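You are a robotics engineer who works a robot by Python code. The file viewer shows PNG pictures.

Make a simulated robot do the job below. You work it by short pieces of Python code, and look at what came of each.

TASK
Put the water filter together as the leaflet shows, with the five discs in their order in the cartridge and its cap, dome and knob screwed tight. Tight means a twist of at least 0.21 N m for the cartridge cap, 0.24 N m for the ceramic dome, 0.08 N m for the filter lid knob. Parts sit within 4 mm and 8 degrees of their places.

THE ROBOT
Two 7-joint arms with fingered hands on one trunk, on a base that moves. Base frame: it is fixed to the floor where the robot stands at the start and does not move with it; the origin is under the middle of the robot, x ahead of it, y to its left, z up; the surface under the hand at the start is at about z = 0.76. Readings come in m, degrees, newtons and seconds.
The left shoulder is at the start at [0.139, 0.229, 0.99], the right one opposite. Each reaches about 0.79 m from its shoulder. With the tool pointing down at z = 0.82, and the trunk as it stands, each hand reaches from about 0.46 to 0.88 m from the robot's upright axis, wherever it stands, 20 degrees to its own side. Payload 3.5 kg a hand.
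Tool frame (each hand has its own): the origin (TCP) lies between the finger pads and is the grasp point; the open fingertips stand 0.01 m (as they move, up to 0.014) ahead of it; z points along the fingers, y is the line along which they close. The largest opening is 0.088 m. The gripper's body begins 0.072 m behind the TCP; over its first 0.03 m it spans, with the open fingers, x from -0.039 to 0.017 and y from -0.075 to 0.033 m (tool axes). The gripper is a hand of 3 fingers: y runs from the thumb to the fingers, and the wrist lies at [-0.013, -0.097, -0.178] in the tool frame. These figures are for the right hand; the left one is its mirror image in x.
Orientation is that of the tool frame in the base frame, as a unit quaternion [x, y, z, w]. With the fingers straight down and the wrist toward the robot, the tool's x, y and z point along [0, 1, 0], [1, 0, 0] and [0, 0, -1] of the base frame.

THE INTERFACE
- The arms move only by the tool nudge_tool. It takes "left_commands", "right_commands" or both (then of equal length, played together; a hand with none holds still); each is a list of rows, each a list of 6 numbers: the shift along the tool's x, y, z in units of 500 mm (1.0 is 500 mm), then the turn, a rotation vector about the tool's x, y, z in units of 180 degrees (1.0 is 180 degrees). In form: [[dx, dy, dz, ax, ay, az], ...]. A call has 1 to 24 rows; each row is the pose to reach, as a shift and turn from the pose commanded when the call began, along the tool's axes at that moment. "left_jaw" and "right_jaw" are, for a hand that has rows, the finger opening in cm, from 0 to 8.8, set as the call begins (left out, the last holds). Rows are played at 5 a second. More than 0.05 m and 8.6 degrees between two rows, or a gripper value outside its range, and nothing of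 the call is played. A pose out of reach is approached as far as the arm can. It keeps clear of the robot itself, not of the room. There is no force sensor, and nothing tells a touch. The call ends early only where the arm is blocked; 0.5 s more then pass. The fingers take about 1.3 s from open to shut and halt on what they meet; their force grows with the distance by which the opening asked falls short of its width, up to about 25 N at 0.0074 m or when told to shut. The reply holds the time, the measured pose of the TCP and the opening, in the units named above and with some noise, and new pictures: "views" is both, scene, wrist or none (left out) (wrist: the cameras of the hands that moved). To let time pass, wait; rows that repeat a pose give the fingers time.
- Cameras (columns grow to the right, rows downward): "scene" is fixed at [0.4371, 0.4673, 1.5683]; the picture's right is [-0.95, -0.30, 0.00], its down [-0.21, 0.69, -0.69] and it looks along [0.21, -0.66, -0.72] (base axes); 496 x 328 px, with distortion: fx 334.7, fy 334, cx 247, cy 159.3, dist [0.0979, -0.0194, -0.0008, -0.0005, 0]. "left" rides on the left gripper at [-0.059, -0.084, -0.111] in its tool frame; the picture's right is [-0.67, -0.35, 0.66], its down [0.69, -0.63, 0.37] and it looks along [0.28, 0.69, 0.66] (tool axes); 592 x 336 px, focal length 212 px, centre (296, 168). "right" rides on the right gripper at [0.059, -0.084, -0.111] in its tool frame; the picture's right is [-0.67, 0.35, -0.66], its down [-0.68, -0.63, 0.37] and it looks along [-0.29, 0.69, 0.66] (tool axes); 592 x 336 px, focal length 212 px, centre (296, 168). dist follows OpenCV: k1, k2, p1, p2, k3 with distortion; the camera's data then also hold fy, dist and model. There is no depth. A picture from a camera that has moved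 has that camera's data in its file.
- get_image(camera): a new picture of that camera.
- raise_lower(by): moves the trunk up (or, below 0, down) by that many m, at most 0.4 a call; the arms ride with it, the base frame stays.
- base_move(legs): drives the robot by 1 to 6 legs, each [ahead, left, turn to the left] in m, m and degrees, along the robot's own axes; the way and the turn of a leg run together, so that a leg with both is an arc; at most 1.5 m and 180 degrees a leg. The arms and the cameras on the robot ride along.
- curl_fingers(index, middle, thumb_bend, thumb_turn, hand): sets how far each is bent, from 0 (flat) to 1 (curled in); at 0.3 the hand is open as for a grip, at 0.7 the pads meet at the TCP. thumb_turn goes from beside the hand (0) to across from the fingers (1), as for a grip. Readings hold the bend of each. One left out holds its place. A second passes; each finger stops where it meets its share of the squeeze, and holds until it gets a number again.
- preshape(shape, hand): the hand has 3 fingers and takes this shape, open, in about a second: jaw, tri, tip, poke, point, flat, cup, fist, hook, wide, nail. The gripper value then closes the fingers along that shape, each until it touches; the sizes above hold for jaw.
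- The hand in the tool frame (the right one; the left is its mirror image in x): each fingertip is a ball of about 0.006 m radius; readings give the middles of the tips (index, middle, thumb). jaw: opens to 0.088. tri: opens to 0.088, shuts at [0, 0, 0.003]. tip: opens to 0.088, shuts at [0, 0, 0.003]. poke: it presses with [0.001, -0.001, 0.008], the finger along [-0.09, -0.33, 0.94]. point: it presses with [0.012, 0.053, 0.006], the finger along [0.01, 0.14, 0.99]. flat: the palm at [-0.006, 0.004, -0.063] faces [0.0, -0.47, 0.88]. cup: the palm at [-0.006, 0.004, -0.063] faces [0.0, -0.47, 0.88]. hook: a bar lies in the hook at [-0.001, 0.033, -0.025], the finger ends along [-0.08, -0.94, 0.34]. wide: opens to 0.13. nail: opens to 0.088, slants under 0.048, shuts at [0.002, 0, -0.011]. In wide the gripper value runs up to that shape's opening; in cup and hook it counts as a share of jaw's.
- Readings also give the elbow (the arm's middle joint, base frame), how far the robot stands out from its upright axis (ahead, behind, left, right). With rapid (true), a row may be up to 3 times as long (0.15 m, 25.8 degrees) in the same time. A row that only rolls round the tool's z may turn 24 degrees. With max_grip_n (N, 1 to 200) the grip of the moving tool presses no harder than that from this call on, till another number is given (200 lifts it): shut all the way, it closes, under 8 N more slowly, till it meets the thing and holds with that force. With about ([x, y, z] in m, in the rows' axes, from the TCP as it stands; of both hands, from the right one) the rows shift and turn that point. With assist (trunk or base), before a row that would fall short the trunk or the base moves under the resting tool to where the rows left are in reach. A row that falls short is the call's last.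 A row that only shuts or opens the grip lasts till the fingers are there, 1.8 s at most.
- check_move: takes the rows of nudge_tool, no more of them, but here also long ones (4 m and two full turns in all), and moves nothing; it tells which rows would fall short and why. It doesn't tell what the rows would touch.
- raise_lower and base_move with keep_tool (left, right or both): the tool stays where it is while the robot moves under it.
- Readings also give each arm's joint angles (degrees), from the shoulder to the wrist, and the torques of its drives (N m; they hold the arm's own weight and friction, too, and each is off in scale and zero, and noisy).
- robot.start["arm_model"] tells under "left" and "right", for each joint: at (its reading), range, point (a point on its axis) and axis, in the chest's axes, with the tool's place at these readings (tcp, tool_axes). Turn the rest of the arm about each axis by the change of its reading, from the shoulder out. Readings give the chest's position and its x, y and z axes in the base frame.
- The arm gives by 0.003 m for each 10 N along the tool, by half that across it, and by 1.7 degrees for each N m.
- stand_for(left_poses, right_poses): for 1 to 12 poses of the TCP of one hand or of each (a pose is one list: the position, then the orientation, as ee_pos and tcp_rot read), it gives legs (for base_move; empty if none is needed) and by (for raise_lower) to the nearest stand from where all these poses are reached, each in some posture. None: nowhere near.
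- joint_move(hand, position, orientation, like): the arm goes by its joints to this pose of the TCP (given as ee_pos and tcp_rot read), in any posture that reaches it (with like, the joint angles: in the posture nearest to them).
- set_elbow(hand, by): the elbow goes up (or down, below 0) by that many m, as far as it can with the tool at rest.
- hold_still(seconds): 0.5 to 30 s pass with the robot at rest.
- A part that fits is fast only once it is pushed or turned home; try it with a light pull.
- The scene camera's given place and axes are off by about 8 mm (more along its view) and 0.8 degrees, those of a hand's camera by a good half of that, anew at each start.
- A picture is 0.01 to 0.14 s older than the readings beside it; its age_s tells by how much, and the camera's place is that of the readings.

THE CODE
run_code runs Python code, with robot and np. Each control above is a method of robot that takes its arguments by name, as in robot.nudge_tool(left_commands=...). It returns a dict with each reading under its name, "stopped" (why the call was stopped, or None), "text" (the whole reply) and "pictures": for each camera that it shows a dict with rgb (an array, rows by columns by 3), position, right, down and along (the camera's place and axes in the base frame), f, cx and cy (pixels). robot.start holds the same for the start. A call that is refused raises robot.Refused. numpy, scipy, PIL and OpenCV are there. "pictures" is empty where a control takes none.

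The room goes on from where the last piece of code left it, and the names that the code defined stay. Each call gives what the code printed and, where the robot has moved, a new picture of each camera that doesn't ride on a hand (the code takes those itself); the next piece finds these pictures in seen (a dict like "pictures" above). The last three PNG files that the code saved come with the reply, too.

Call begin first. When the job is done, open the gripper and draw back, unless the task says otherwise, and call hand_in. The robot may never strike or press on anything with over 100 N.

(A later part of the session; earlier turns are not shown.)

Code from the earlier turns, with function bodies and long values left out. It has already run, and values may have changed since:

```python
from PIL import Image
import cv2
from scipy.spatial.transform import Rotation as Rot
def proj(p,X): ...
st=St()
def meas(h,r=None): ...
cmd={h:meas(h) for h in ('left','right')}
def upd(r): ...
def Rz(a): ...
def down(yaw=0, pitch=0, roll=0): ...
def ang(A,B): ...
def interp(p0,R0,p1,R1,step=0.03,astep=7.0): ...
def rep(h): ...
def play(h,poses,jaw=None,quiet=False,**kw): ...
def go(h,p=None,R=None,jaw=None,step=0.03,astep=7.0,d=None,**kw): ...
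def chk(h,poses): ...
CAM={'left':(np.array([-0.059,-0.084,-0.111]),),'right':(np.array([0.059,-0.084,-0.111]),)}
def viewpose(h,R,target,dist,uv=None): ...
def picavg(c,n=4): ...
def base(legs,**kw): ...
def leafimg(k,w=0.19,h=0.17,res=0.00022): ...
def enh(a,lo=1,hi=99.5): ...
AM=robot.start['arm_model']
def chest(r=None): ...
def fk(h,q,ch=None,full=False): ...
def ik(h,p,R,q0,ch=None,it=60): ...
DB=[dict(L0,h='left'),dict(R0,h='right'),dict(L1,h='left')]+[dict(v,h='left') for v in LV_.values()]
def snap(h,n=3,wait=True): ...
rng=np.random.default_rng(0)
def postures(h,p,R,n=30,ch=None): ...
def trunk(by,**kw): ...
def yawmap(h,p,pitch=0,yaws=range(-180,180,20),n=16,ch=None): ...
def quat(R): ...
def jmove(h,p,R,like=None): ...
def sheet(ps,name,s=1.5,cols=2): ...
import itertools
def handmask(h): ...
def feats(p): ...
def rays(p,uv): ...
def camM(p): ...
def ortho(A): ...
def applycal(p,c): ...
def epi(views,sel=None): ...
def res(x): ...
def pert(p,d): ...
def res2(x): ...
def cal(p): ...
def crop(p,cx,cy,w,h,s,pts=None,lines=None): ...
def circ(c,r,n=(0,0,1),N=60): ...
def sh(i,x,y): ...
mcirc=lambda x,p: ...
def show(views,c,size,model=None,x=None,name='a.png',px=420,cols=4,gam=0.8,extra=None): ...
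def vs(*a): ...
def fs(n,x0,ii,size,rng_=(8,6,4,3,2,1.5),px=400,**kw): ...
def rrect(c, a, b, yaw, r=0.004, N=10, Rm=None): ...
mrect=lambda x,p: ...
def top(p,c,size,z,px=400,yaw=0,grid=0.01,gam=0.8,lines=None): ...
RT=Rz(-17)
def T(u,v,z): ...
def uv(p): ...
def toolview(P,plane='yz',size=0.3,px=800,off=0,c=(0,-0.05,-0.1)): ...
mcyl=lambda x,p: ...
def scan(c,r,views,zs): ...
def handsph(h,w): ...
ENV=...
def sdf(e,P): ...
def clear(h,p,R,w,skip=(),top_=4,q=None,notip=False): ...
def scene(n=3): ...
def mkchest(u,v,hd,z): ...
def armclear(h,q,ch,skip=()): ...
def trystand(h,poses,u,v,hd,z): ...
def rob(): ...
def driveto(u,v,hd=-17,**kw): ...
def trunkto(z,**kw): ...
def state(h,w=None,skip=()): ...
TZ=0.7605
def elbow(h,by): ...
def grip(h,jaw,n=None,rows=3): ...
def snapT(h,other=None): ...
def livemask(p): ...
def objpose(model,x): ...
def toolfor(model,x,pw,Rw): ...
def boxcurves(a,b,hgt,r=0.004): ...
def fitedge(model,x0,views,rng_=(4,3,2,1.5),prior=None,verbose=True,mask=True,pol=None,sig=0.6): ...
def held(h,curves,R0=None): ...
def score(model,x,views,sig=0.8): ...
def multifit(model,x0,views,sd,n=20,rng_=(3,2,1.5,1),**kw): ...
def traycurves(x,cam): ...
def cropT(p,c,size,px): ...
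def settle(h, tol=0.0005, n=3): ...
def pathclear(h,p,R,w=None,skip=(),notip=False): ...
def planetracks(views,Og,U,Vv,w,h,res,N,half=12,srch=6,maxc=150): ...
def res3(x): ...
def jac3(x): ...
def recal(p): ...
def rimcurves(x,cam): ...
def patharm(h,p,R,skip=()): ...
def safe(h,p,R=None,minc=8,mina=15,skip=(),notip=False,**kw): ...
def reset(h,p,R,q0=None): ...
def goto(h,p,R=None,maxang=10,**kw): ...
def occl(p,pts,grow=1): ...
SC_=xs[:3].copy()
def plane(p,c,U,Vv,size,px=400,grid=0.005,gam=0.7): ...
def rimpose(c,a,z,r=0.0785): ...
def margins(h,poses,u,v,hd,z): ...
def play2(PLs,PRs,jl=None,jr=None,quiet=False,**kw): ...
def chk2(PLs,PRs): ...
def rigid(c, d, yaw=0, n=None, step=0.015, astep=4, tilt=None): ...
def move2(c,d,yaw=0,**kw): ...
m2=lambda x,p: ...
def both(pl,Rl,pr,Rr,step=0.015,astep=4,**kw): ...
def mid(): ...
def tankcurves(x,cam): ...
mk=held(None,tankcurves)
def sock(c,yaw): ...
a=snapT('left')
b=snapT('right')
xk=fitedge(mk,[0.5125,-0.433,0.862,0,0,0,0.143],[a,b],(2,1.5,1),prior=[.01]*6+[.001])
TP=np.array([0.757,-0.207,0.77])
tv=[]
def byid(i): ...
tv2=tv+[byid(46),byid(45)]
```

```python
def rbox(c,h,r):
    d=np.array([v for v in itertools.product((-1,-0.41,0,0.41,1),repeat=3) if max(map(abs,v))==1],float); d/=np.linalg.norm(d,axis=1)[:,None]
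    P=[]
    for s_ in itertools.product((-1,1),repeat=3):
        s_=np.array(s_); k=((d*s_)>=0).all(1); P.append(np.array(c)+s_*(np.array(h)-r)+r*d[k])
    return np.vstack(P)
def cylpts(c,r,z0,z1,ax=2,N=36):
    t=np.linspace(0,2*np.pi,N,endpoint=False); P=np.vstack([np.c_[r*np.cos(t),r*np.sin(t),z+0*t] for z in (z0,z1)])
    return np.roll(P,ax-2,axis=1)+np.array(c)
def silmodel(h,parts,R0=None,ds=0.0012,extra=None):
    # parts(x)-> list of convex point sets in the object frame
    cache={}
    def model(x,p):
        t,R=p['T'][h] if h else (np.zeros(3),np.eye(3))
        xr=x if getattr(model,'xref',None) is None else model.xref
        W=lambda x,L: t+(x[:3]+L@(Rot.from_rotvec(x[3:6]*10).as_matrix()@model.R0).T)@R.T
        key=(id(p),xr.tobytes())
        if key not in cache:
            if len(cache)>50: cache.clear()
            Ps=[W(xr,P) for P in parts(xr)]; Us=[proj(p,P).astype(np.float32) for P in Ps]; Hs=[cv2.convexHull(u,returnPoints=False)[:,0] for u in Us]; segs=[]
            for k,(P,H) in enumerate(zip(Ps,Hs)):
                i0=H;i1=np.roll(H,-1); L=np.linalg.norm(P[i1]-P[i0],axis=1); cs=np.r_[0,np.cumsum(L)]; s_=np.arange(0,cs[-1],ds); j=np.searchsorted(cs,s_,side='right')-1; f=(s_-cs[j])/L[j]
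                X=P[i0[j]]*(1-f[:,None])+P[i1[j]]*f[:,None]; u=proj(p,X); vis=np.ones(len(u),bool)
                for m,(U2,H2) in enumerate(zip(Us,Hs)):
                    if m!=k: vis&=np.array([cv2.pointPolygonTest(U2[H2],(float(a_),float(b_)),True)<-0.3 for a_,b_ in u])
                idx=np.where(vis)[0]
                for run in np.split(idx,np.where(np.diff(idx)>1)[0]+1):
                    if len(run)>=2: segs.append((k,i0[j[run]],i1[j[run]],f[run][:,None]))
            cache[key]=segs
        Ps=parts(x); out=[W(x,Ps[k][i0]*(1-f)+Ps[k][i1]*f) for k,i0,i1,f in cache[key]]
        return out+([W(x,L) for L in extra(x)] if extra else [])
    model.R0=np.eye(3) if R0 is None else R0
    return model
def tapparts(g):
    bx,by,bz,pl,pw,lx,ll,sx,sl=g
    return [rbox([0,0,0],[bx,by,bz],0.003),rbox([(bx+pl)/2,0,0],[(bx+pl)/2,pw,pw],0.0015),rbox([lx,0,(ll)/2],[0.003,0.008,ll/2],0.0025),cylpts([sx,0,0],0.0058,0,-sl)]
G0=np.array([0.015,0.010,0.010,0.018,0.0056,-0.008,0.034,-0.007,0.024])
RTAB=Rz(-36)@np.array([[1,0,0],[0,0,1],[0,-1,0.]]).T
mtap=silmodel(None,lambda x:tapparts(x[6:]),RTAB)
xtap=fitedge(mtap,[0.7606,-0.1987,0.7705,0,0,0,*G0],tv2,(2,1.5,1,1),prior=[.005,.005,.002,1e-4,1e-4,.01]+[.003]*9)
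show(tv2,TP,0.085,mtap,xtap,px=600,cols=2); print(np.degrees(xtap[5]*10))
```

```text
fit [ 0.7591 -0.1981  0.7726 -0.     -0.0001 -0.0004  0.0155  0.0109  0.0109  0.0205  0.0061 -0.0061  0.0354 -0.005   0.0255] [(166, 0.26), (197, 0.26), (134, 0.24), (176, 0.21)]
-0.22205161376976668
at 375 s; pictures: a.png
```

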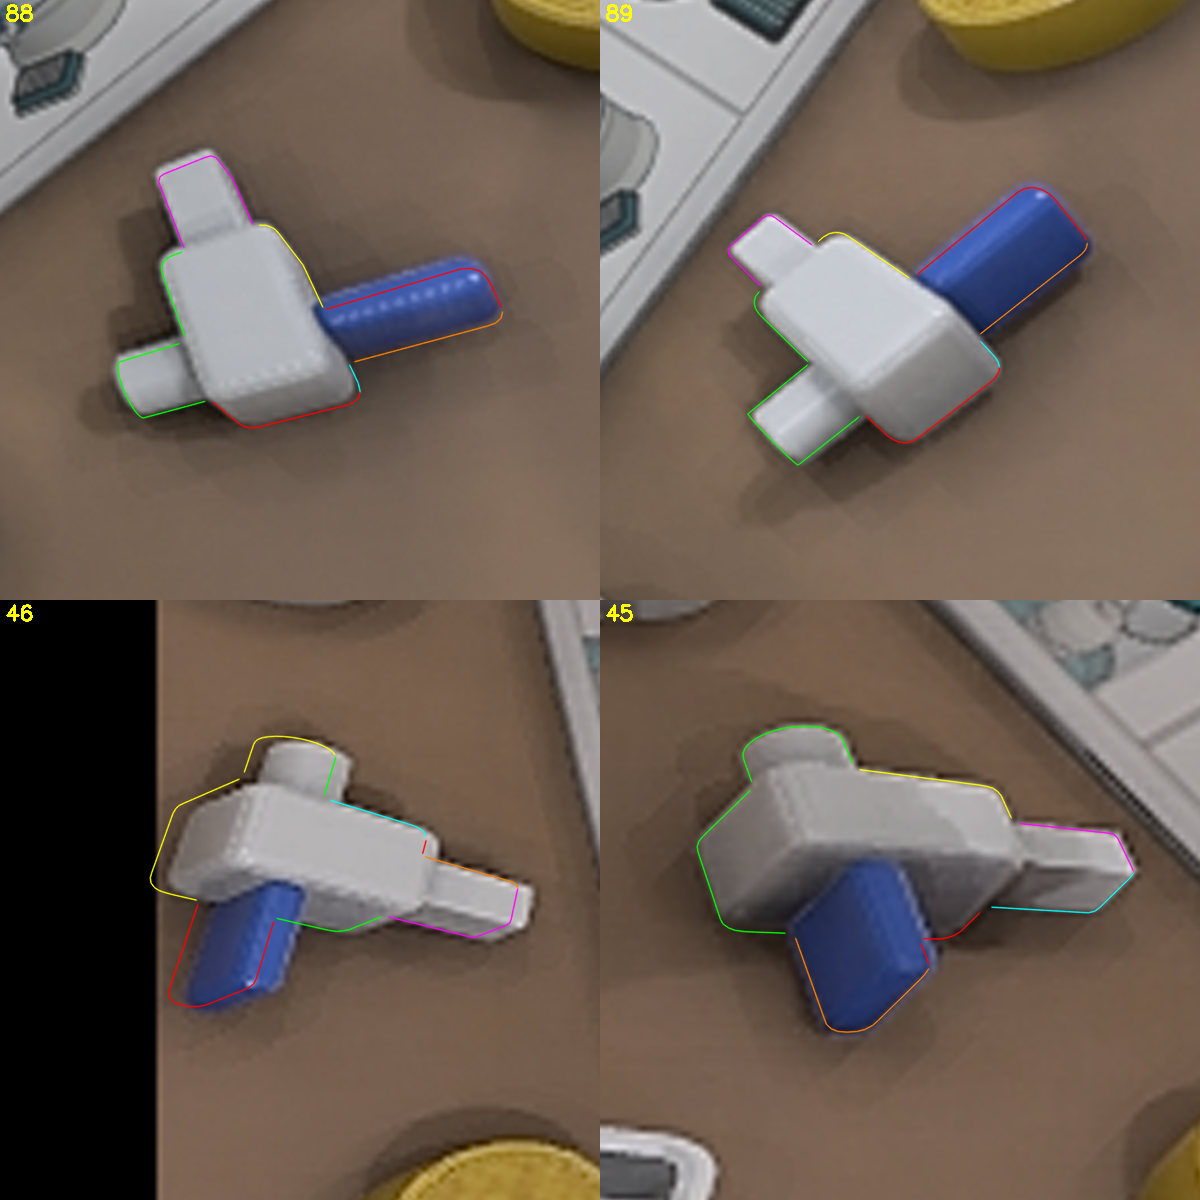

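```python
def fitsh(model,x0,views,rng_=(3,2,1.5,1),prior=None,sh=0.0006,**kw):
    n=len(x0); idx={id(p):i for i,p in enumerate(views)}
    def m(x,p):
        xr=getattr(m,'xref',None); model.xref=None if xr is None else xr[:n]
        i=idx[id(p)]; return [L+x[n+3*i:n+3*i+3] for L in model(x[:n],p)]
    x=fitedge(m,np.r_[x0,np.zeros(3*len(views))],views,rng_,prior=np.r_[prior if prior is not None else [0.05]*n,[sh]*(3*len(views))],verbose=False,**kw)
    model.xref=None; fitsh.m=m; fitsh.x=x; print('fit',x[:n],'shifts',np.round(x[n:].reshape(-1,3)*1000,1).tolist(),'score %.4f'%score(m,x,views)); return x[:n]
def tapparts(g):
    bx,by,bz,pl,pw,lx,ll,sx,sl,lt,lw=g
    return [rbox([0,0,0],[bx,by,bz],0.003),rbox([(bx+pl)/2,0,0],[(bx+pl)/2,pw,pw],0.0015),rbox([lx,0,(ll)/2],[lt,lw,ll/2],0.0025),cylpts([sx,0,0],0.0058,0,-sl)]
xtap=fitsh(mtap,np.r_[xtap,0.0035,0.0085],tv2,(4,3,2,1.5,1,1),prior=[.005,.005,.002,1e-4,1e-4,.01]+[.003]*11)
show(tv2,TP,0.085,fitsh.m,fitsh.x,px=500,cols=4); GT=xtap[6:].copy()
o,A=objpose(mtap,xtap); ph=np.radians(28)
zt=np.array([0,-np.cos(ph),-np.sin(ph)]);yt=np.array([1.,0,0]); RTT=np.stack([np.cross(yt,zt),yt,zt],1)
ptt=np.array([GT[5],0.003,GT[6]-0.0065])
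Rp=A@RTT; ppk=o+A@ptt; print(ppk,clear('left',ppk,Rp,0.022))
SOCK=np.array([0.5123,-0.4329,0.886])+Rz(160)@np.array([0.1,0,0]); Af=Rz(-20)
pf=SOCK-Af@np.array([GT[0],0,0])+Af@ptt; Rf=Af@RTT; print(pf,clear('left',pf,Rf,0.022))
for stn in [(0.135,-0.17,-17,1.15),(0.135,-0.17,-17,1.05),(0.135,-0.05,-17,1.1),(0.135,-0.05,-17,1.19),(0.05,-0.3,-17,1.19),(0.0,-0.3,-17,1.19),(0.0,-0.3,-17,1.1)]:
    trystand('left',[(ppk,Rp),(pf,Rf)],*stn)
```

```text
fit [ 0.7589 -0.1983  0.7739 -0.     -0.0001 -0.0012  0.0156  0.0103  0.0109  0.021   0.006  -0.0054  0.0352 -0.0051  0.0251  0.0034  0.009 ] shifts [[0.3, 0.3, 1.1], [-0.5, 0.5, -1.3], [1.1, -1.2, 0.5], [-0.9, 0.4, -0.2]] score 0.0399
[ 0.7374 -0.2181  0.7768] [(6, 'table', 'tip'), (50, 'leaflet', 'tip'), (84, 'dome', 'flange'), (88, 'stand', 'cam')]
[ 0.3997 -0.3887  0.9147] [(3, 'lower', 'finger'), (29, 'stand', 'tip'), (138, 'table', 'tip'), (153, 'cart', 'tip')]
(0.135, -0.17, -17, 1.15)  | ok  [ 59  33 -59  74  37 -75  54] (76, 'dome') | ok  [ 21  18 -45 128  29 -63 101] (185, 'dome')
(0.135, -0.17, -17, 1.05)  | ok  [ 69  45 -55  98  54 -97  63] (25, 'upper') | ok  [ 36  10 -40 144  41 -98 117] (133, 'dome')
(0.135, -0.05, -17, 1.1)  | ok  [ 72  22 -62  75  45 -93  67] (42, 'upper') | ok  [ 42   2 -56 118  21 -79 122] (124, 'dome')
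(0.135, -0.05, -17, 1.19)  | ok  [ 65   7 -67  41  32 -65  57] (87, 'dome') | ok  [ 26   1 -55 103  13 -54 106] (187, 'dome')
(0.05, -0.3, -17, 1.19)  | NO(0.016) [  70   19 -100    8   94  -22    0] (97, 'dome') | NO(0.161) [ 61  11 -30   2 164 -97 -13] (73, 'dome')
(0.0, -0.3, -17, 1.19)  | NO(0.055) [ 70  16 -93   3  89 -17  -6] (109, 'dome') | NO(0.131) [ 65  11 -24   2 152 -89 -11] (101, 'dome')
(0.0, -0.3, -17, 1.1)  | ok  [ 76  31 -50  30  52 -47   8] (90, 'dome') | ok  [ 34  40 -24 121  67 -55  86] (193, 'lower')
at 375 s; pictures: a.png
```

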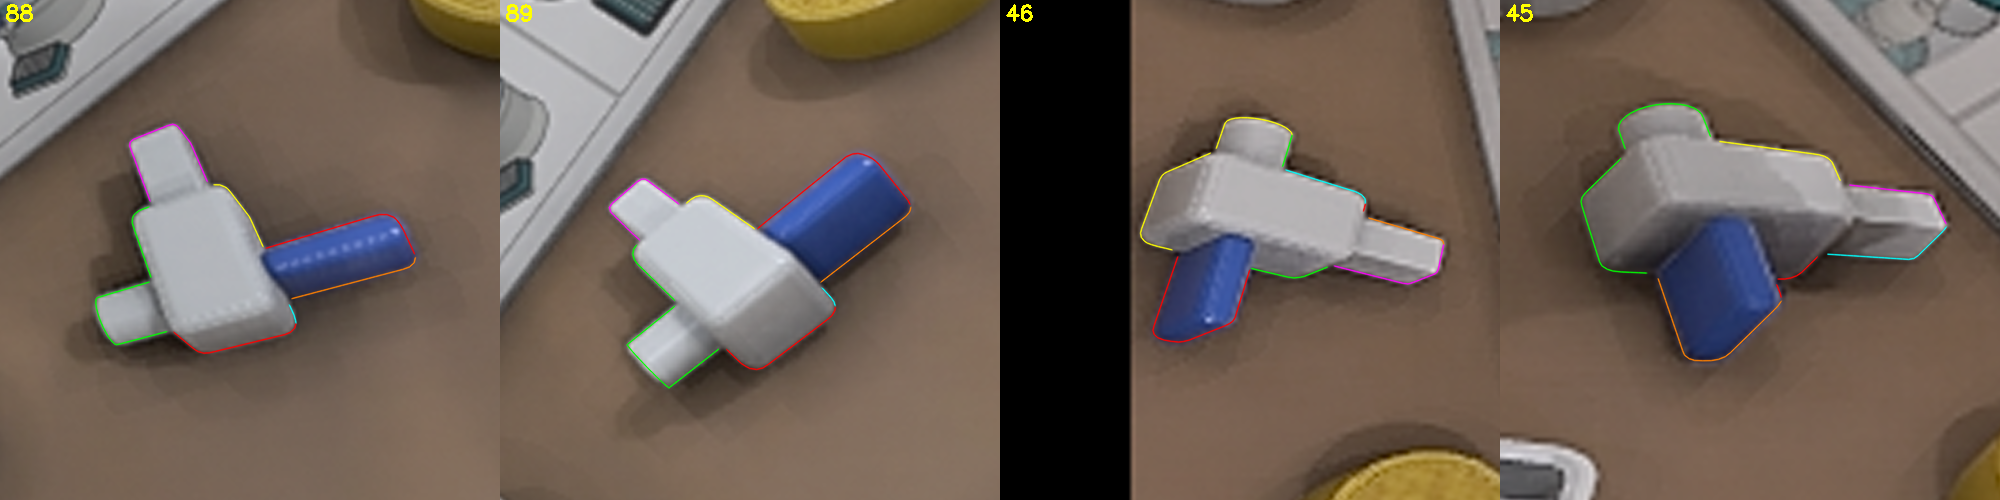

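```python
safe('left',cmd['left'][0]+[0,0,0.03])
safe('left',ppk+[0,0,0.09],Rp,jaw=2.4); state('left'); a=snapT('left')
safe('left',ppk+[0,0,0.025],Rp,step=0.015); state('left'); b=snapT('left')
xt2=fitsh(mtap,xtap,[a,b]+tv,(2,1.5,1),prior=[.005,.005,.003,1e-4,1e-4,.01]+[1e-5]*11)
show([a,b],TP,0.085,fitsh.m,fitsh.x,px=700)
```

```text
left p [ 0.7848 -0.1294  0.8938] err mm [ 0.4 -0.3 -0.1] deg 0.4 w 0.0 q [54.7, 64.8, -55.5, 84.9, 62.1, -20.8, 28.4] t 375.9
left p [ 0.7393 -0.2192  0.8666] err mm [ 1.9 -1.1 -0.2] deg 0.3 w 0.0117 q [67.7, 41.4, -61.5, 85.5, 52.2, -85.2, 58.6] t 377.7
clear [(96, 'lower', 'cam'), (96, 'table', 'tip'), (98, 'leaflet', 'tip'), (107, 'stand', 'cam')] arm (135, 'upper') elbow [0.4638 0.1907 1.0507] chest z 1.1473
left p [ 0.7365 -0.2195  0.8014] err mm [-0.9 -1.4 -0.4] deg 0.3 w 0.0118 q [63.3, 37.2, -64.1, 78.6, 43.2, -76.7, 58.2] t 380.2
clear [(30, 'table', 'tip'), (67, 'leaflet', 'tip'), (87, 'stand', 'cam'), (95, 'lower', 'cam')] arm (102, 'dome') elbow [0.4559 0.1763 1.0252] chest z 1.1473
fit [ 0.759  -0.1985  0.773  -0.0001 -0.0001 -0.0012  0.0156  0.0103  0.0109  0.021   0.006  -0.0054  0.0352 -0.0051  0.0251  0.0034  0.009 ] shifts [[-0.1, 0.4, 0.6], [0.4, -1.4, -1.9], [0.2, 0.4, 1.8], [-0.5, 0.6, -0.5]] score 0.0397
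at 381 s; pictures: scene, a.png
```

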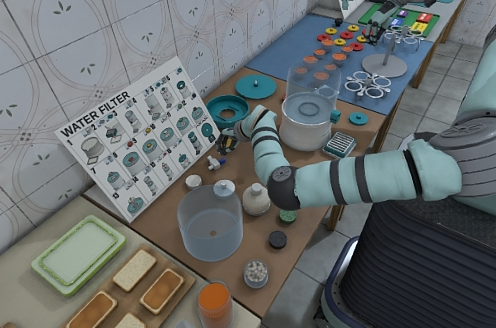

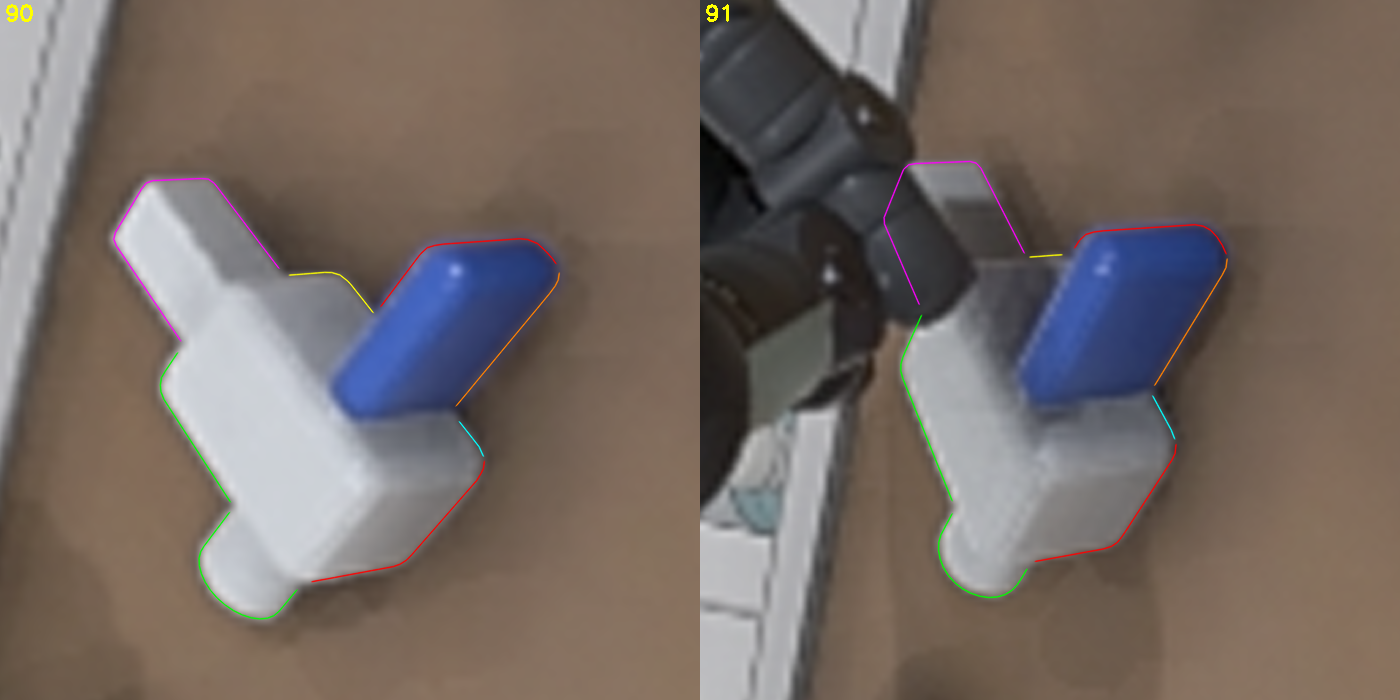

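```python
print(st.r['left_fingertips'],st.r['left_bend'],st.r['left_shape'])
go('left',d=[0,0,0.01])
grip('left',4.5,rows=5)
grip('left',2.4,rows=5)
b=snapT('left')
xt3=fitsh(mtap,xt2,[b],(3,2,1.5,1),prior=[.005,.005,.0003,1e-4,1e-4,.01]+[1e-5]*11)
show([b],TP,0.1,fitsh.m,fitsh.x,px=700)
```

```text
[[-0.0052, -0.0013, -0.0031], [0.0083, -0.0016, -0.0058], [0.0003, 0.0069, -0.0051]] [0.75, 0.75, 0.79, 1.0] jaw
left p [ 0.7386 -0.2194  0.8105] err mm [ 1.2 -1.3 -1.3] deg 0.3 w 0.0117 q [63.7, 37.9, -63.4, 79.8, 44.5, -78.0, 58.0] t 383.4
left p [ 0.7385 -0.2196  0.8105] err mm [ 1.1 -1.5 -1.3] deg 0.3 w 0.0162 q [63.7, 37.9, -63.4, 79.8, 44.5, -78.1, 58.0] t 389.4
   tips [[-0.0052, -0.001, -0.0036], [0.0085, -0.0004, -0.0068], [0.0019, 0.0069, -0.0058]] bend [0.75, 0.75, 0.81, 1.0]
left p [ 0.7385 -0.2196  0.8105] err mm [ 1.1 -1.5 -1.3] deg 0.3 w 0.013 q [63.7, 37.9, -63.4, 79.8, 44.5, -78.1, 58.0] t 395.4
   tips [[-0.0051, -0.002, -0.0046], [0.0085, -0.0004, -0.0068], [0.0008, 0.0051, -0.0048]] bend [0.75, 0.75, 0.79, 1.0]
fit [ 0.7595 -0.1992  0.773  -0.0001 -0.0001 -0.0015  0.0156  0.0103  0.0109  0.021   0.006  -0.0054  0.0352 -0.0051  0.0251  0.0034  0.009 ] shifts [[0.0, -0.0, 0.1]] score 0.0400
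at 396 s; pictures: scene, a.png
```

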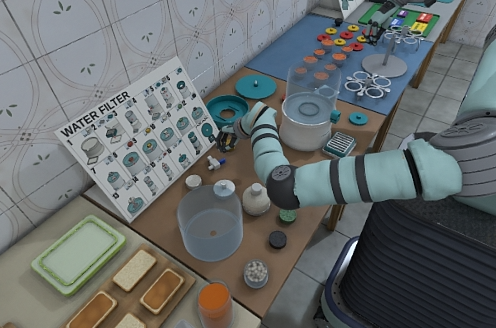

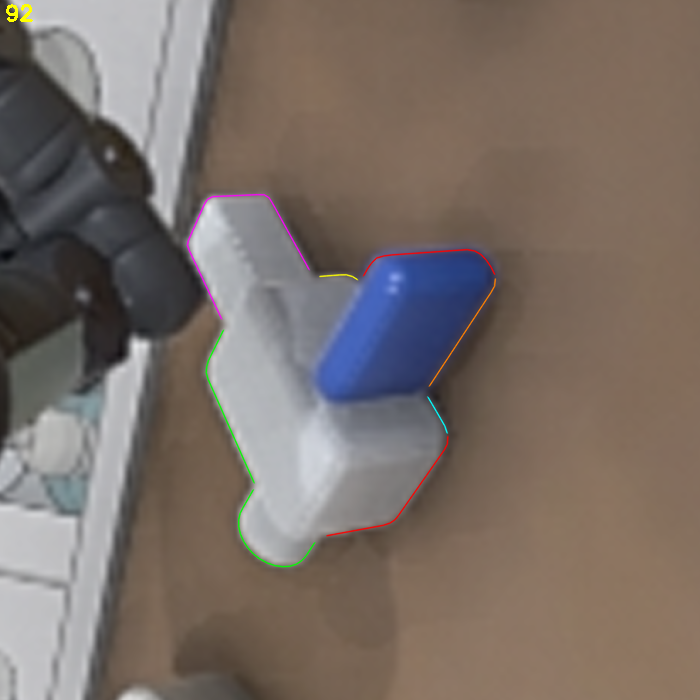

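```python
go('left',d=[0,0,0.04])
for h in ('left','right'):
    r=upd(robot.curl_fingers(index=0.3,middle=0.3,thumb_bend=0.3,hand=h)); print(r['stopped'],r[h+'_fingertips'],r[h+'_bend'])
    r=upd(robot.preshape(shape='jaw',hand=h)); print(r['stopped'],r[h+'_fingertips'],r[h+'_bend'],r[h+'_grip_width'])
grip('left',2.4,rows=5); grip('right',1.0,rows=5)
```

```text
left p [ 0.7387 -0.2187  0.8523] err mm [ 1.3 -0.6  0.5] deg 0.3 w 0.013 q [66.6, 40.7, -62.0, 84.3, 50.1, -83.2, 58.5] t 398.9
None [[-0.0053, -0.0019, -0.0023], [0.0084, -0.0013, -0.0064], [0.001, 0.0074, -0.0041]] [0.74, 0.75, 0.79, 1.0]
None [[-0.0052, 0.0251, 0.0063], [0.0089, 0.0169, 0.0018], [0.0, -0.009, 0.0027]] [0.51, 0.6, 0.68, 1.0] 0.013
None [[0.0052, 0.0472, 0.0028], [-0.0084, 0.0494, 0.0023], [-0.0104, -0.0494, -0.0003]] [0.32, 0.3, 0.3, 1.0]
None [[0.005, 0.0477, 0.003], [-0.0084, 0.0494, 0.0023], [0.0005, -0.0495, 0.0004]] [0.31, 0.3, 0.35, 0.97] 0.0813
left p [ 0.7388 -0.2187  0.8521] err mm [ 1.4 -0.6  0.3] deg 0.3 w 0.0241 q [66.6, 40.7, -62.0, 84.3, 50.1, -83.3, 58.5] t 405.5
   tips [[-0.0051, 0.0182, 0.0024], [0.0089, 0.0184, 0.0032], [-0.0007, -0.0187, 0.0031]] bend [0.59, 0.59, 0.59, 1.0]
right p [ 0.3592 -0.6103  1.0223] err mm [ 1.  -0.6 -0.4] deg 0.2 w 0.0085 q [23.9, 114.9, -18.4, 123.7, 145.6, -50.4, -25.4] t 408.1
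   tips [[0.005, 0.011, 0.0028], [-0.0098, 0.0101, 0.0032], [-0.0001, -0.0121, 0.0026]] bend [0.66, 0.66, 0.67, 1.0]
at 408 s; pictures: scene
```

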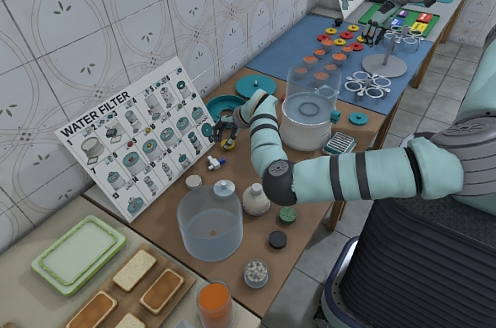

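```python
o,A=objpose(mtap,xt2); o=o+[0.0002,-0.0003,-0.0005]; Rp=A@RTT; ppk=o+A@ptt
go('left',ppk+[0,0,0.02],Rp,step=0.015)
go('left',ppk,step=0.005)
a=snapT('left')
mth=silmodel('left',lambda x:tapparts(GT),RTT.T)
xh=fitedge(mth,[*(-RTT.T@ptt),0,0,0],[a],(3,2,1.5,1),prior=[.003]*3+[.0005]*3)
o_,A_=objpose(mth,xh); print('TCP in tap frame',-A_.T@o_,'wanted',ptt); print('tips in tap frame',(a['tips']['left']-o_)@A_)
show([a],ppk,0.09,mth,xh,px=900,gam=0.6)
```

```text
left p [ 0.7385 -0.2201  0.7957] err mm [ 0.8 -1.5  0.2] deg 0.3 w 0.0241 q [63.0, 36.6, -64.3, 77.7, 42.4, -76.0, 58.1] t 409.3
left p [ 0.7388 -0.2206  0.7756] err mm [ 1.1 -2.   0.1] deg 0.2 w 0.0241 q [61.8, 35.0, -65.2, 74.5, 39.6, -72.8, 57.9] t 410.7
fit [ 0.0245  0.004   0.0181  0.0006 -0.0003 -0.0004] [(47, 0.16)]
TCP in tap frame [-0.0042  0.0044  0.0302] wanted [-0.0054  0.003   0.0287]
tips in tap frame [[ 0.014  -0.0001  0.0337]
 [ 0.0142  0.0058  0.0209]
 [-0.0229  0.0012  0.0292]]
at 411 s; pictures: scene, a.png
```

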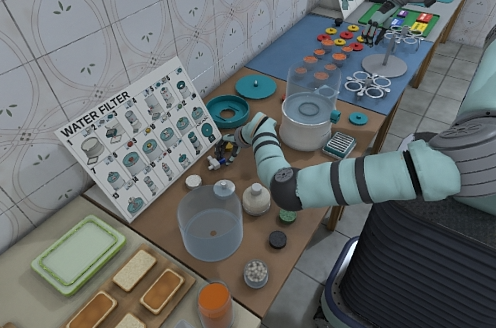

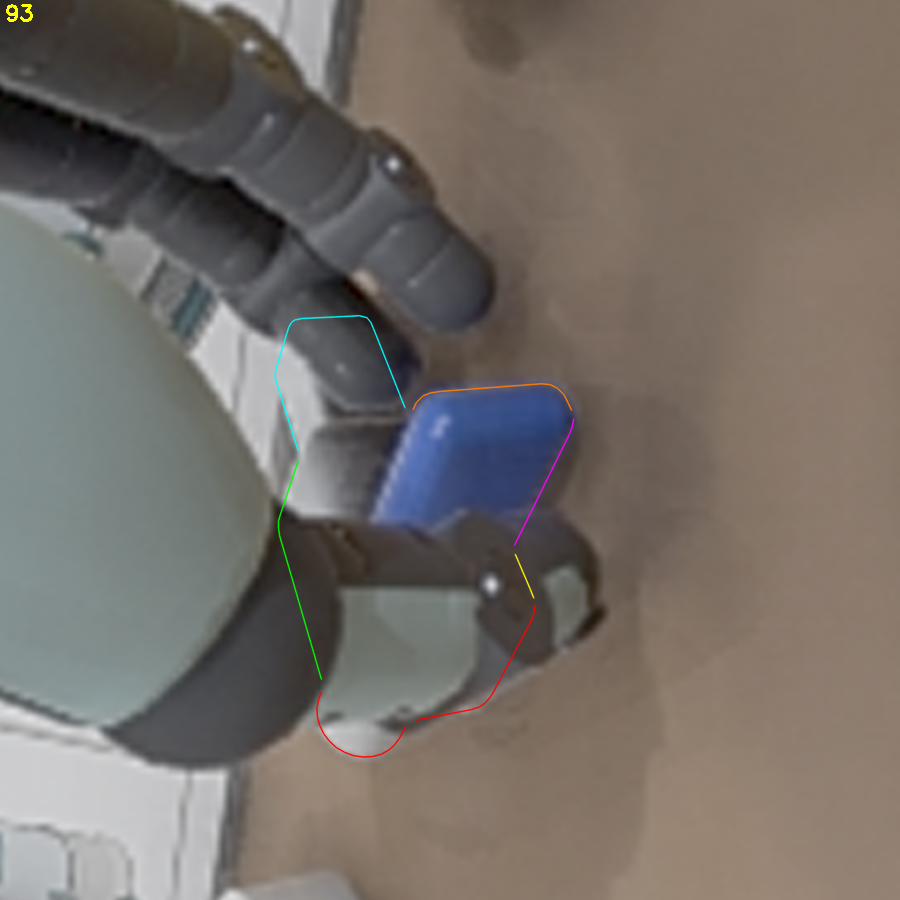

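```python
go('left',d=A@np.array([-0.001,-0.0017,-0.0024]))
grip('left',1.2,rows=3,n=15)
grip('left',0,rows=4,n=15)
a=snapT('left')
go('left',d=[0,0,0.02],step=0.005)
b=snapT('left')
go('left',d=[0,0,0.06],step=0.015)
c_=snapT('left'); print(st.r['left_fingertips'])
Image.fromarray(np.hstack([show([p],p['T']['left'][0],0.09,None,None,None,px=600,gam=0.6) for p in (a,b,c_)])).save('a.png')
```

```text
left p [ 0.7398 -0.2177  0.774 ] err mm [ 1.5 -1.6  0.2] deg 0.2 w 0.0241 q [61.6, 35.3, -65.2, 74.6, 39.4, -72.4, 57.7] t 411.7
left p [ 0.7398 -0.2178  0.774 ] err mm [ 1.5 -1.7  0.2] deg 0.2 w 0.0119 q [61.6, 35.3, -65.2, 74.6, 39.4, -72.4, 57.8] t 413.1
   tips [[-0.0046, 0.0103, 0.0032], [0.0092, 0.0117, 0.0035], [0.0002, -0.0118, 0.0028]] bend [0.66, 0.64, 0.65, 1.0]
left p [ 0.7398 -0.2178  0.7741] err mm [ 1.5 -1.7  0.3] deg 0.2 w 0.0031 q [61.6, 35.3, -65.2, 74.6, 39.4, -72.4, 57.8] t 414.7
   tips [[-0.0045, 0.0068, 0.0022], [0.0086, 0.0071, 0.0035], [0.0005, -0.0074, 0.0019]] bend [0.69, 0.69, 0.69, 1.0]
left p [ 0.7388 -0.2171  0.7946] err mm [ 0.5 -1.   0.8] deg 0.4 w 0.0031 q [63.3, 37.3, -65.4, 77.5, 42.5, -74.9, 58.4] t 416.4
left p [ 0.7396 -0.2157  0.8545] err mm [1.3 0.4 0.7] deg 0.5 w 0.003 q [66.2, 41.0, -61.4, 84.6, 50.2, -83.5, 58.0] t 418.2
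[[-0.0045, 0.0068, 0.0022], [0.0102, 0.0068, 0.0024], [0.0005, -0.0074, 0.0019]]
at 419 s; pictures: scene, a.png
```

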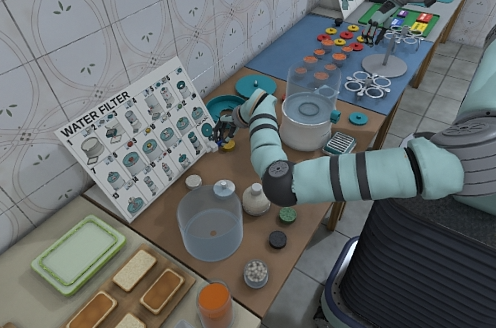

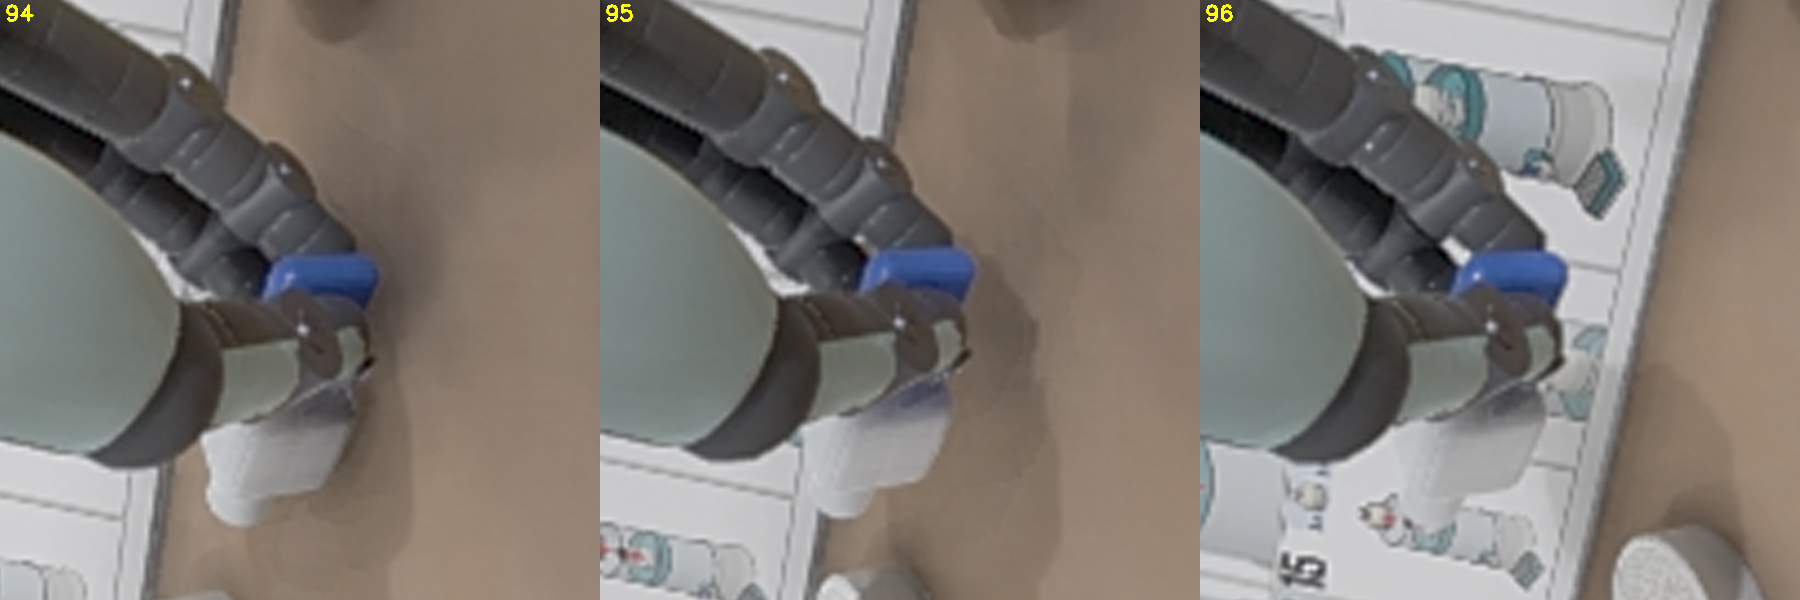

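```python
def ridecheck(d):
    d=np.array(d,float); ch=chest(); ch2=(ch[0]+d,ch[1]); out=[]
    for h in ('left','right'):
        p,R=meas(h); out.append((h,min(clear(h,p+d*s_,R,st.r[h+'_grip_width'],top_=1)[0] for s_ in np.linspace(0,1,12)),min(armclear(h,st.r[h+'_joint angles'],(ch[0]+d*s_,ch[1])) for s_ in np.linspace(0,1,6))))
    return out
_driveto=driveto; _trunkto=trunkto
def driveto(u,v,hd=-17,minc=30,**kw):
    u0,v0,_=rob(); c_=ridecheck(T(u-u0,v-v0,0))
    if min(min(x[1][0],x[2][0]) for x in c_)<minc: raise Exception('ride too close %s'%c_)
    _driveto(u,v,hd,**kw)
def trunkto(z,minc=30,**kw):
    c_=ridecheck([0,0,z-st.r['chest position'][2]])
    if min(min(x[1][0],x[2][0]) for x in c_)<minc: raise Exception('ride too close %s'%c_)
    _trunkto(z,**kw)
safe('right',T(0.52,-0.42,1.12),down(40))
safe('left',T(0.62,0.05,0.98),step=0.025) and safe('left',T(0.55,0.06,0.98),Rf,step=0.02,astep=5)
driveto(0.03,-0.30)
ENV['tray']=('cyl',[0.39,-0.391],0.055,TZ,0.79)
sv=[]
for y,pi,dd,px in [(0,40,0.22,(170,168)),(55,50,0.22,(170,168))]:
    R=down(y,pi); p=viewpose('right',R,SOCK,dd,px); print(uv(p),clear('right',p,R,0.01),chk('right',[(p,R)]).split('\n')[0])
```

```text
right p [ 0.3746 -0.556   1.1199] err mm [ 0.1 -2.3 -0.1] deg 0.2 w 0.0085 q [52.3, 97.1, -15.7, 123.8, 142.1, -81.9, 14.8] t 420.4
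left p [ 0.6086 -0.1327  0.9793] err mm [ 1.1  0.8 -0.7] deg 0.3 w 0.0021 q [66.4, 65.9, -52.9, 130.3, 78.0, -113.8, 81.6] t 422.6
left p [ 0.545  -0.1046  0.9797] err mm [ 1.5 -1.2 -0.3] deg 0.4 w 0.0021 q [0.6, 78.3, -4.1, 123.7, 123.7, -29.5, 33.4] t 427.5
None [-0.0597, -0.3015, -17.2] [0.459, 0.248, 0.606, 0.593]
robot [  0.031  -0.306 -17.2  ]
[ 0.4801 -0.3544  0.9464] [(66, 'lower', 'tip'), (94, 'stand', 'tip'), (131, 'cart', 'tip'), (148, 'tray', 'tip')] right hand would fall short: row 1 (row 1: joint 4 at its end (1 is at the shoulder); short by 0.142 m and 29.0 degrees; another posture of the arm reaches the last pose; with assist the robot looks for a place from which the rows are in reach)
[ 0.5709 -0.3527  0.9346] [(2, 'lower', 'tip'), (48, 'stand', 'tip'), (75, 'cart', 'thumb'), (136, 'pole', 'wrist')] every row is in reach
at 431 s; pictures: scene
```

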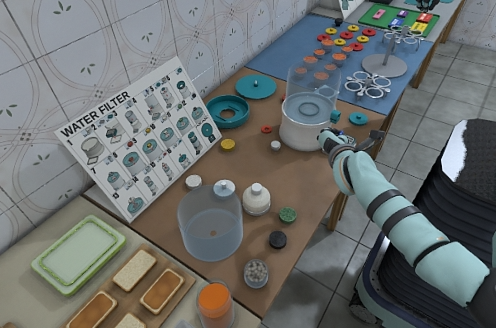

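```python
def armpts(h,q,ch):
    pts=fk(h,q,ch,True)[2]; el,wr=pts[3],pts[5]; t=np.linspace(0,0.85,7)[:,None]
    return np.vstack([el+(wr-el)*t,el+(pts[1]-el)*t]),np.r_[0.055-0.017*t[:,0],0.06+0*t[:,0]]
def armclear(h,q,ch,skip=()):
    P,rad=armpts(h,q,ch); U=P@RT
    tb=np.hypot(np.maximum(0.41-U[:,0],0),np.maximum(U[:,2]-TZ,0))-rad
    return min([(round((sdf(e,P)-rad).min()*1000),n) for n,e in ENV.items() if n not in skip]+[(round(tb.min()*1000),'table')])
def body(h,p,R,w,q):
    N,A=handsph(h,w); P,rad=armpts(h,q,chest()); return np.vstack([A[:,:3]@R.T+p,P]),np.r_[A[:,3],rad]
def gap(b1,b2): return (np.linalg.norm(b1[0][:,None]-b2[0][None],axis=2)-b1[1][:,None]-b2[1][None]).min()
OTHER={'left':'right','right':'left'}
def curbody(h): return body(h,*cmd[h],st.r[h+'_grip_width'],st.r[h+'_joint angles'])
def findview(h,target,d,dist,spread=12,n=250,other=None,minc=25,w=0.01):
    d=np.array(d,float);d/=np.linalg.norm(d); c_,M_=CAM[h]; q0=np.array(st.r[h+'_joint angles'],float); rg=np.array(AM[h]['range']); best=[]; ob=other or curbody(OTHER[h]); ch=chest()
    for i in range(n):
        dd=d+rng.normal(size=3)*np.radians(spread)/2; dd/=np.linalg.norm(dd)
        px=(rng.uniform(400,520),rng.uniform(80,260)); px=px if h=='left' else (592-px[0],px[1])
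        r_=M_@np.array([(px[0]-296)/211.6,(px[1]-168)/211.6,1]); r_/=np.linalg.norm(r_)
        Rc=cmd[h][1]; ax=np.cross(Rc@r_,dd); R=Rot.from_rotvec(ax/np.linalg.norm(ax)*np.arccos(np.clip((Rc@r_)@dd,-1,1))).as_matrix()@Rc
        R=Rot.from_rotvec(dd*np.radians(rng.uniform(-70,70))).as_matrix()@R
        p=np.array(target)-dist*dd-R@c_; cl=clear(h,p,R,w,top_=1)[0][0]
        if cl<minc: continue
        q,e=ik(h,p,R,q0,ch,30)
        if e>1e-3 or q[5]>0: continue
        mg_=np.minimum(q-rg[:,0],rg[:,1]-q).min(); ac=armclear(h,q,ch)[0]; g=gap(body(h,p,R,w,q),ob)*1000
        if mg_<8 or ac<40 or g<35: continue
        best.append((min(mg_,25)+min(cl,50)*0.2+min(g,70)*0.2-np.degrees(np.arccos(dd@d))*1.0-ang(R,Rc)*0.08-np.hypot(px[0]-(440 if h=='left' else 152),px[1]-168)*0.03,p,R,q,cl,g))
    if not best: print('no view'); return None
    b_=max(best,key=lambda x:x[0]); print('view',uv(b_[1]),b_[3].round(),'clear',b_[4],'gap',round(b_[5])); return b_[1],b_[2]
def route(h,p,R,minc=15,**kw):
    # straight if clear, else by way of a higher point
    ob=curbody(OTHER[h]); w=max(st.r[h+'_grip_width'],(kw.get('jaw') or 0)/100); p=np.array(p,float); p0,R0=cmd[h]
    for up in (0,0.04,0.08,0.13,0.19):
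      for via in ([[]] if up==0 else [[(p+[0,0,up],R)],[(p0+[0,0,up],R0),(p,R)],[(p0+[0,0,up],R0),(p+[0,0,up],R)]]):
        W=[(p0,R0)]+via+[(p,R)]; good=True; q=np.array(st.r[h+'_joint angles'],float); ch=chest(); c0=min(minc,clear(h,p0,R0,w,top_=1)[0][0]-1,clear(h,p,R,w,top_=1)[0][0]-1)
        for (a_,A_),(b_,B_) in zip(W[:-1],W[1:]):
            for x_,X_ in interp(a_,A_,b_,B_,0.025,8):
                q,e=ik(h,x_,X_,q,ch,12)
                if e>0.004 or clear(h,x_,X_,w,top_=1)[0][0]<c0 or armclear(h,q,ch)[0]<20 or gap(body(h,x_,X_,w,q),ob)<0.02: good=False;break
            if not good: break
        if good and chk(h,W[1:]).startswith('every row'):
            P=[]
            for (a_,A_),(b_,B_) in zip(W[:-1],W[1:]): P+=interp(a_,A_,b_,B_,kw.get('step',0.03),kw.get('astep',7))
            return play(h,P,kw.get('jaw'))
    print('NO ROUTE',chk(h,[(p,R)]).split('\n')[0][:200]); return False
def look(h,target,d,dist,**kw):
    v=findview(h,target,d,dist,**kw)
    if v is not None and route(h,*v): return snapT(h)
print(uv(st.r['left_elbow']),uv(st.r['right_elbow']))
elbow('left',0.15); state('left')
sv=[look('right',SOCK,T(1,0.45,-0.45),0.22),look('right',SOCK,T(0.45,1,-0.4),0.22)]
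sv=[p for p in sv if p is not None]
show(sv,SOCK,0.07,px=700)
```

```text
[0.104  0.2301 1.0747] [ 0.1733 -0.8321  1.2125]
elbow None [0.1273 0.2335 1.1508]
left p [ 0.4076 -0.2018  0.9788] err mm [ 0.9 -0.3 -0.7] deg 0.2 w 0.0021 q [8.3, 94.0, -20.7, 124.4, 163.6, -15.8, -7.3] t 431.8
clear [(159, 'lower', 'tip'), (180, 'stand', 'tip'), (183, 'dome', 'palm'), (202, 'table', 'tip')] arm (275, 'upper') elbow [0.1273 0.2335 1.1508] chest z 1.1456
view [ 0.48   -0.3383  0.9597] [  5.  11. -29. 131.  -6. -34.  43.] clear 61 gap 243
NO ROUTE right hand would fall short: row 1 (row 1: joint 4 at its end (1 is at the shoulder); short by 0.142 m and 36.0 degrees; another posture of the arm reaches the last pose; with assist the robot looks f
view [ 0.5654 -0.4113  0.9162] [ 26.  42. -27. 114.  41. -33.  31.] clear 53 gap 336
right p [ 0.4192 -0.5578  0.916 ] err mm [-1.2  0.8 -0.2] deg 0.3 w 0.0084 q [25.5, 40.4, -25.2, 114.8, 42.1, -34.4, 29.5] t 434.9
at 435 s; pictures: scene, a.png
```

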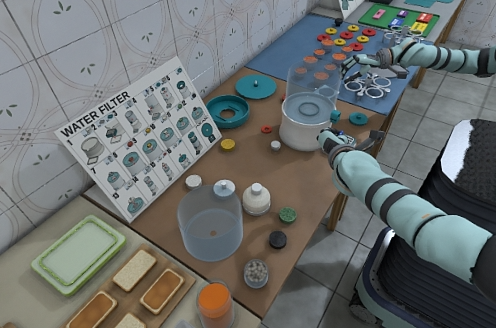

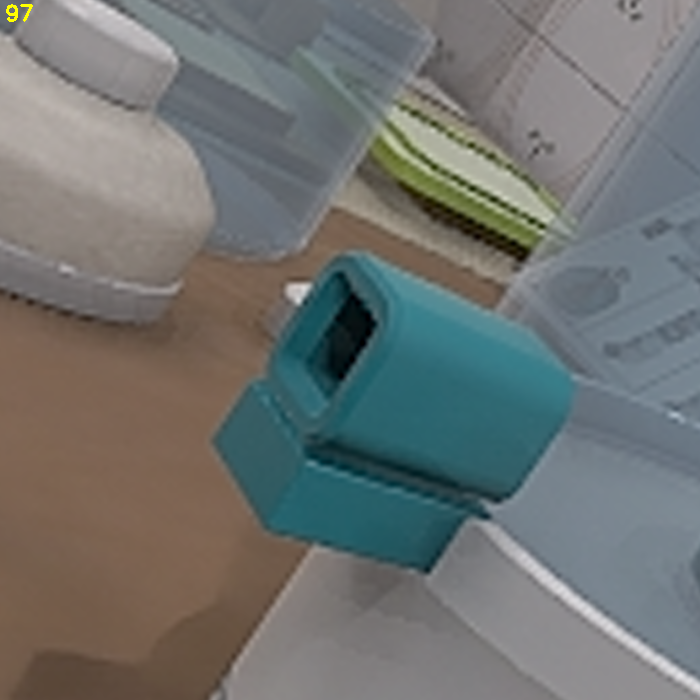

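```python
elbow('left',-0.06)
ppre=pf-Af@np.array([0.05,0,0])
print(chk('left',[(ppre+[0,0,0.03],Rf),(ppre,Rf),(pf,Rf)]))
route('left',ppre,Rf,step=0.015); state('left')
a=snapT('left');b=snapT('right')
xh=fitedge(mth,[*(-RTT.T@np.array([-0.0054,0.0027,0.0277])),0,0,0],[a,b],(4,3,2,1.5,1),prior=[.003]*3+[.01]*3)
o_,A_=objpose(mth,xh); print('TCP in tap frame',-A_.T@o_,np.degrees(xh[3:]*10))
show([a,b],SOCK-Af@np.array([0.03,0,-0.005]),0.12,mth,xh,px=900,gam=0.6)
```

```text
elbow None [0.1098 0.2335 1.0905]
left p [ 0.407  -0.2001  0.9798] err mm [0.3 1.5 0.3] deg 0.2 w 0.002 q [0.9, 82.0, -6.4, 123.9, 128.7, -25.7, 27.9] t 436.6
every row is in reach
left fingertips at the last pose, as now bent (base frame): [[0.405, -0.396, 0.918], [0.406, -0.39, 0.907], [0.393, -0.389, 0.915]]
left p [ 0.3532 -0.3727  0.9146] err mm [ 0.5 -1.1 -0.1] deg 0.2 w 0.0021 q [22.1, 48.5, -34.0, 128.7, 50.7, -41.3, 92.2] t 439.6
clear [(56, 'lower', 'finger'), (64, 'stand', 'finger'), (109, 'tray', 'tip'), (138, 'table', 'tip')] arm (195, 'table') elbow [0.1852 0.1436 0.9415] chest z 1.1467
fit [ 0.024   0.0045  0.0156 -0.0033  0.0009 -0.011 ] [(57, 0.27), (40, 0.26)]
TCP in tap frame [-0.0066  0.0032  0.028 ] [-1.9186  0.5378 -6.3203]
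at 441 s; pictures: scene, a.png
```

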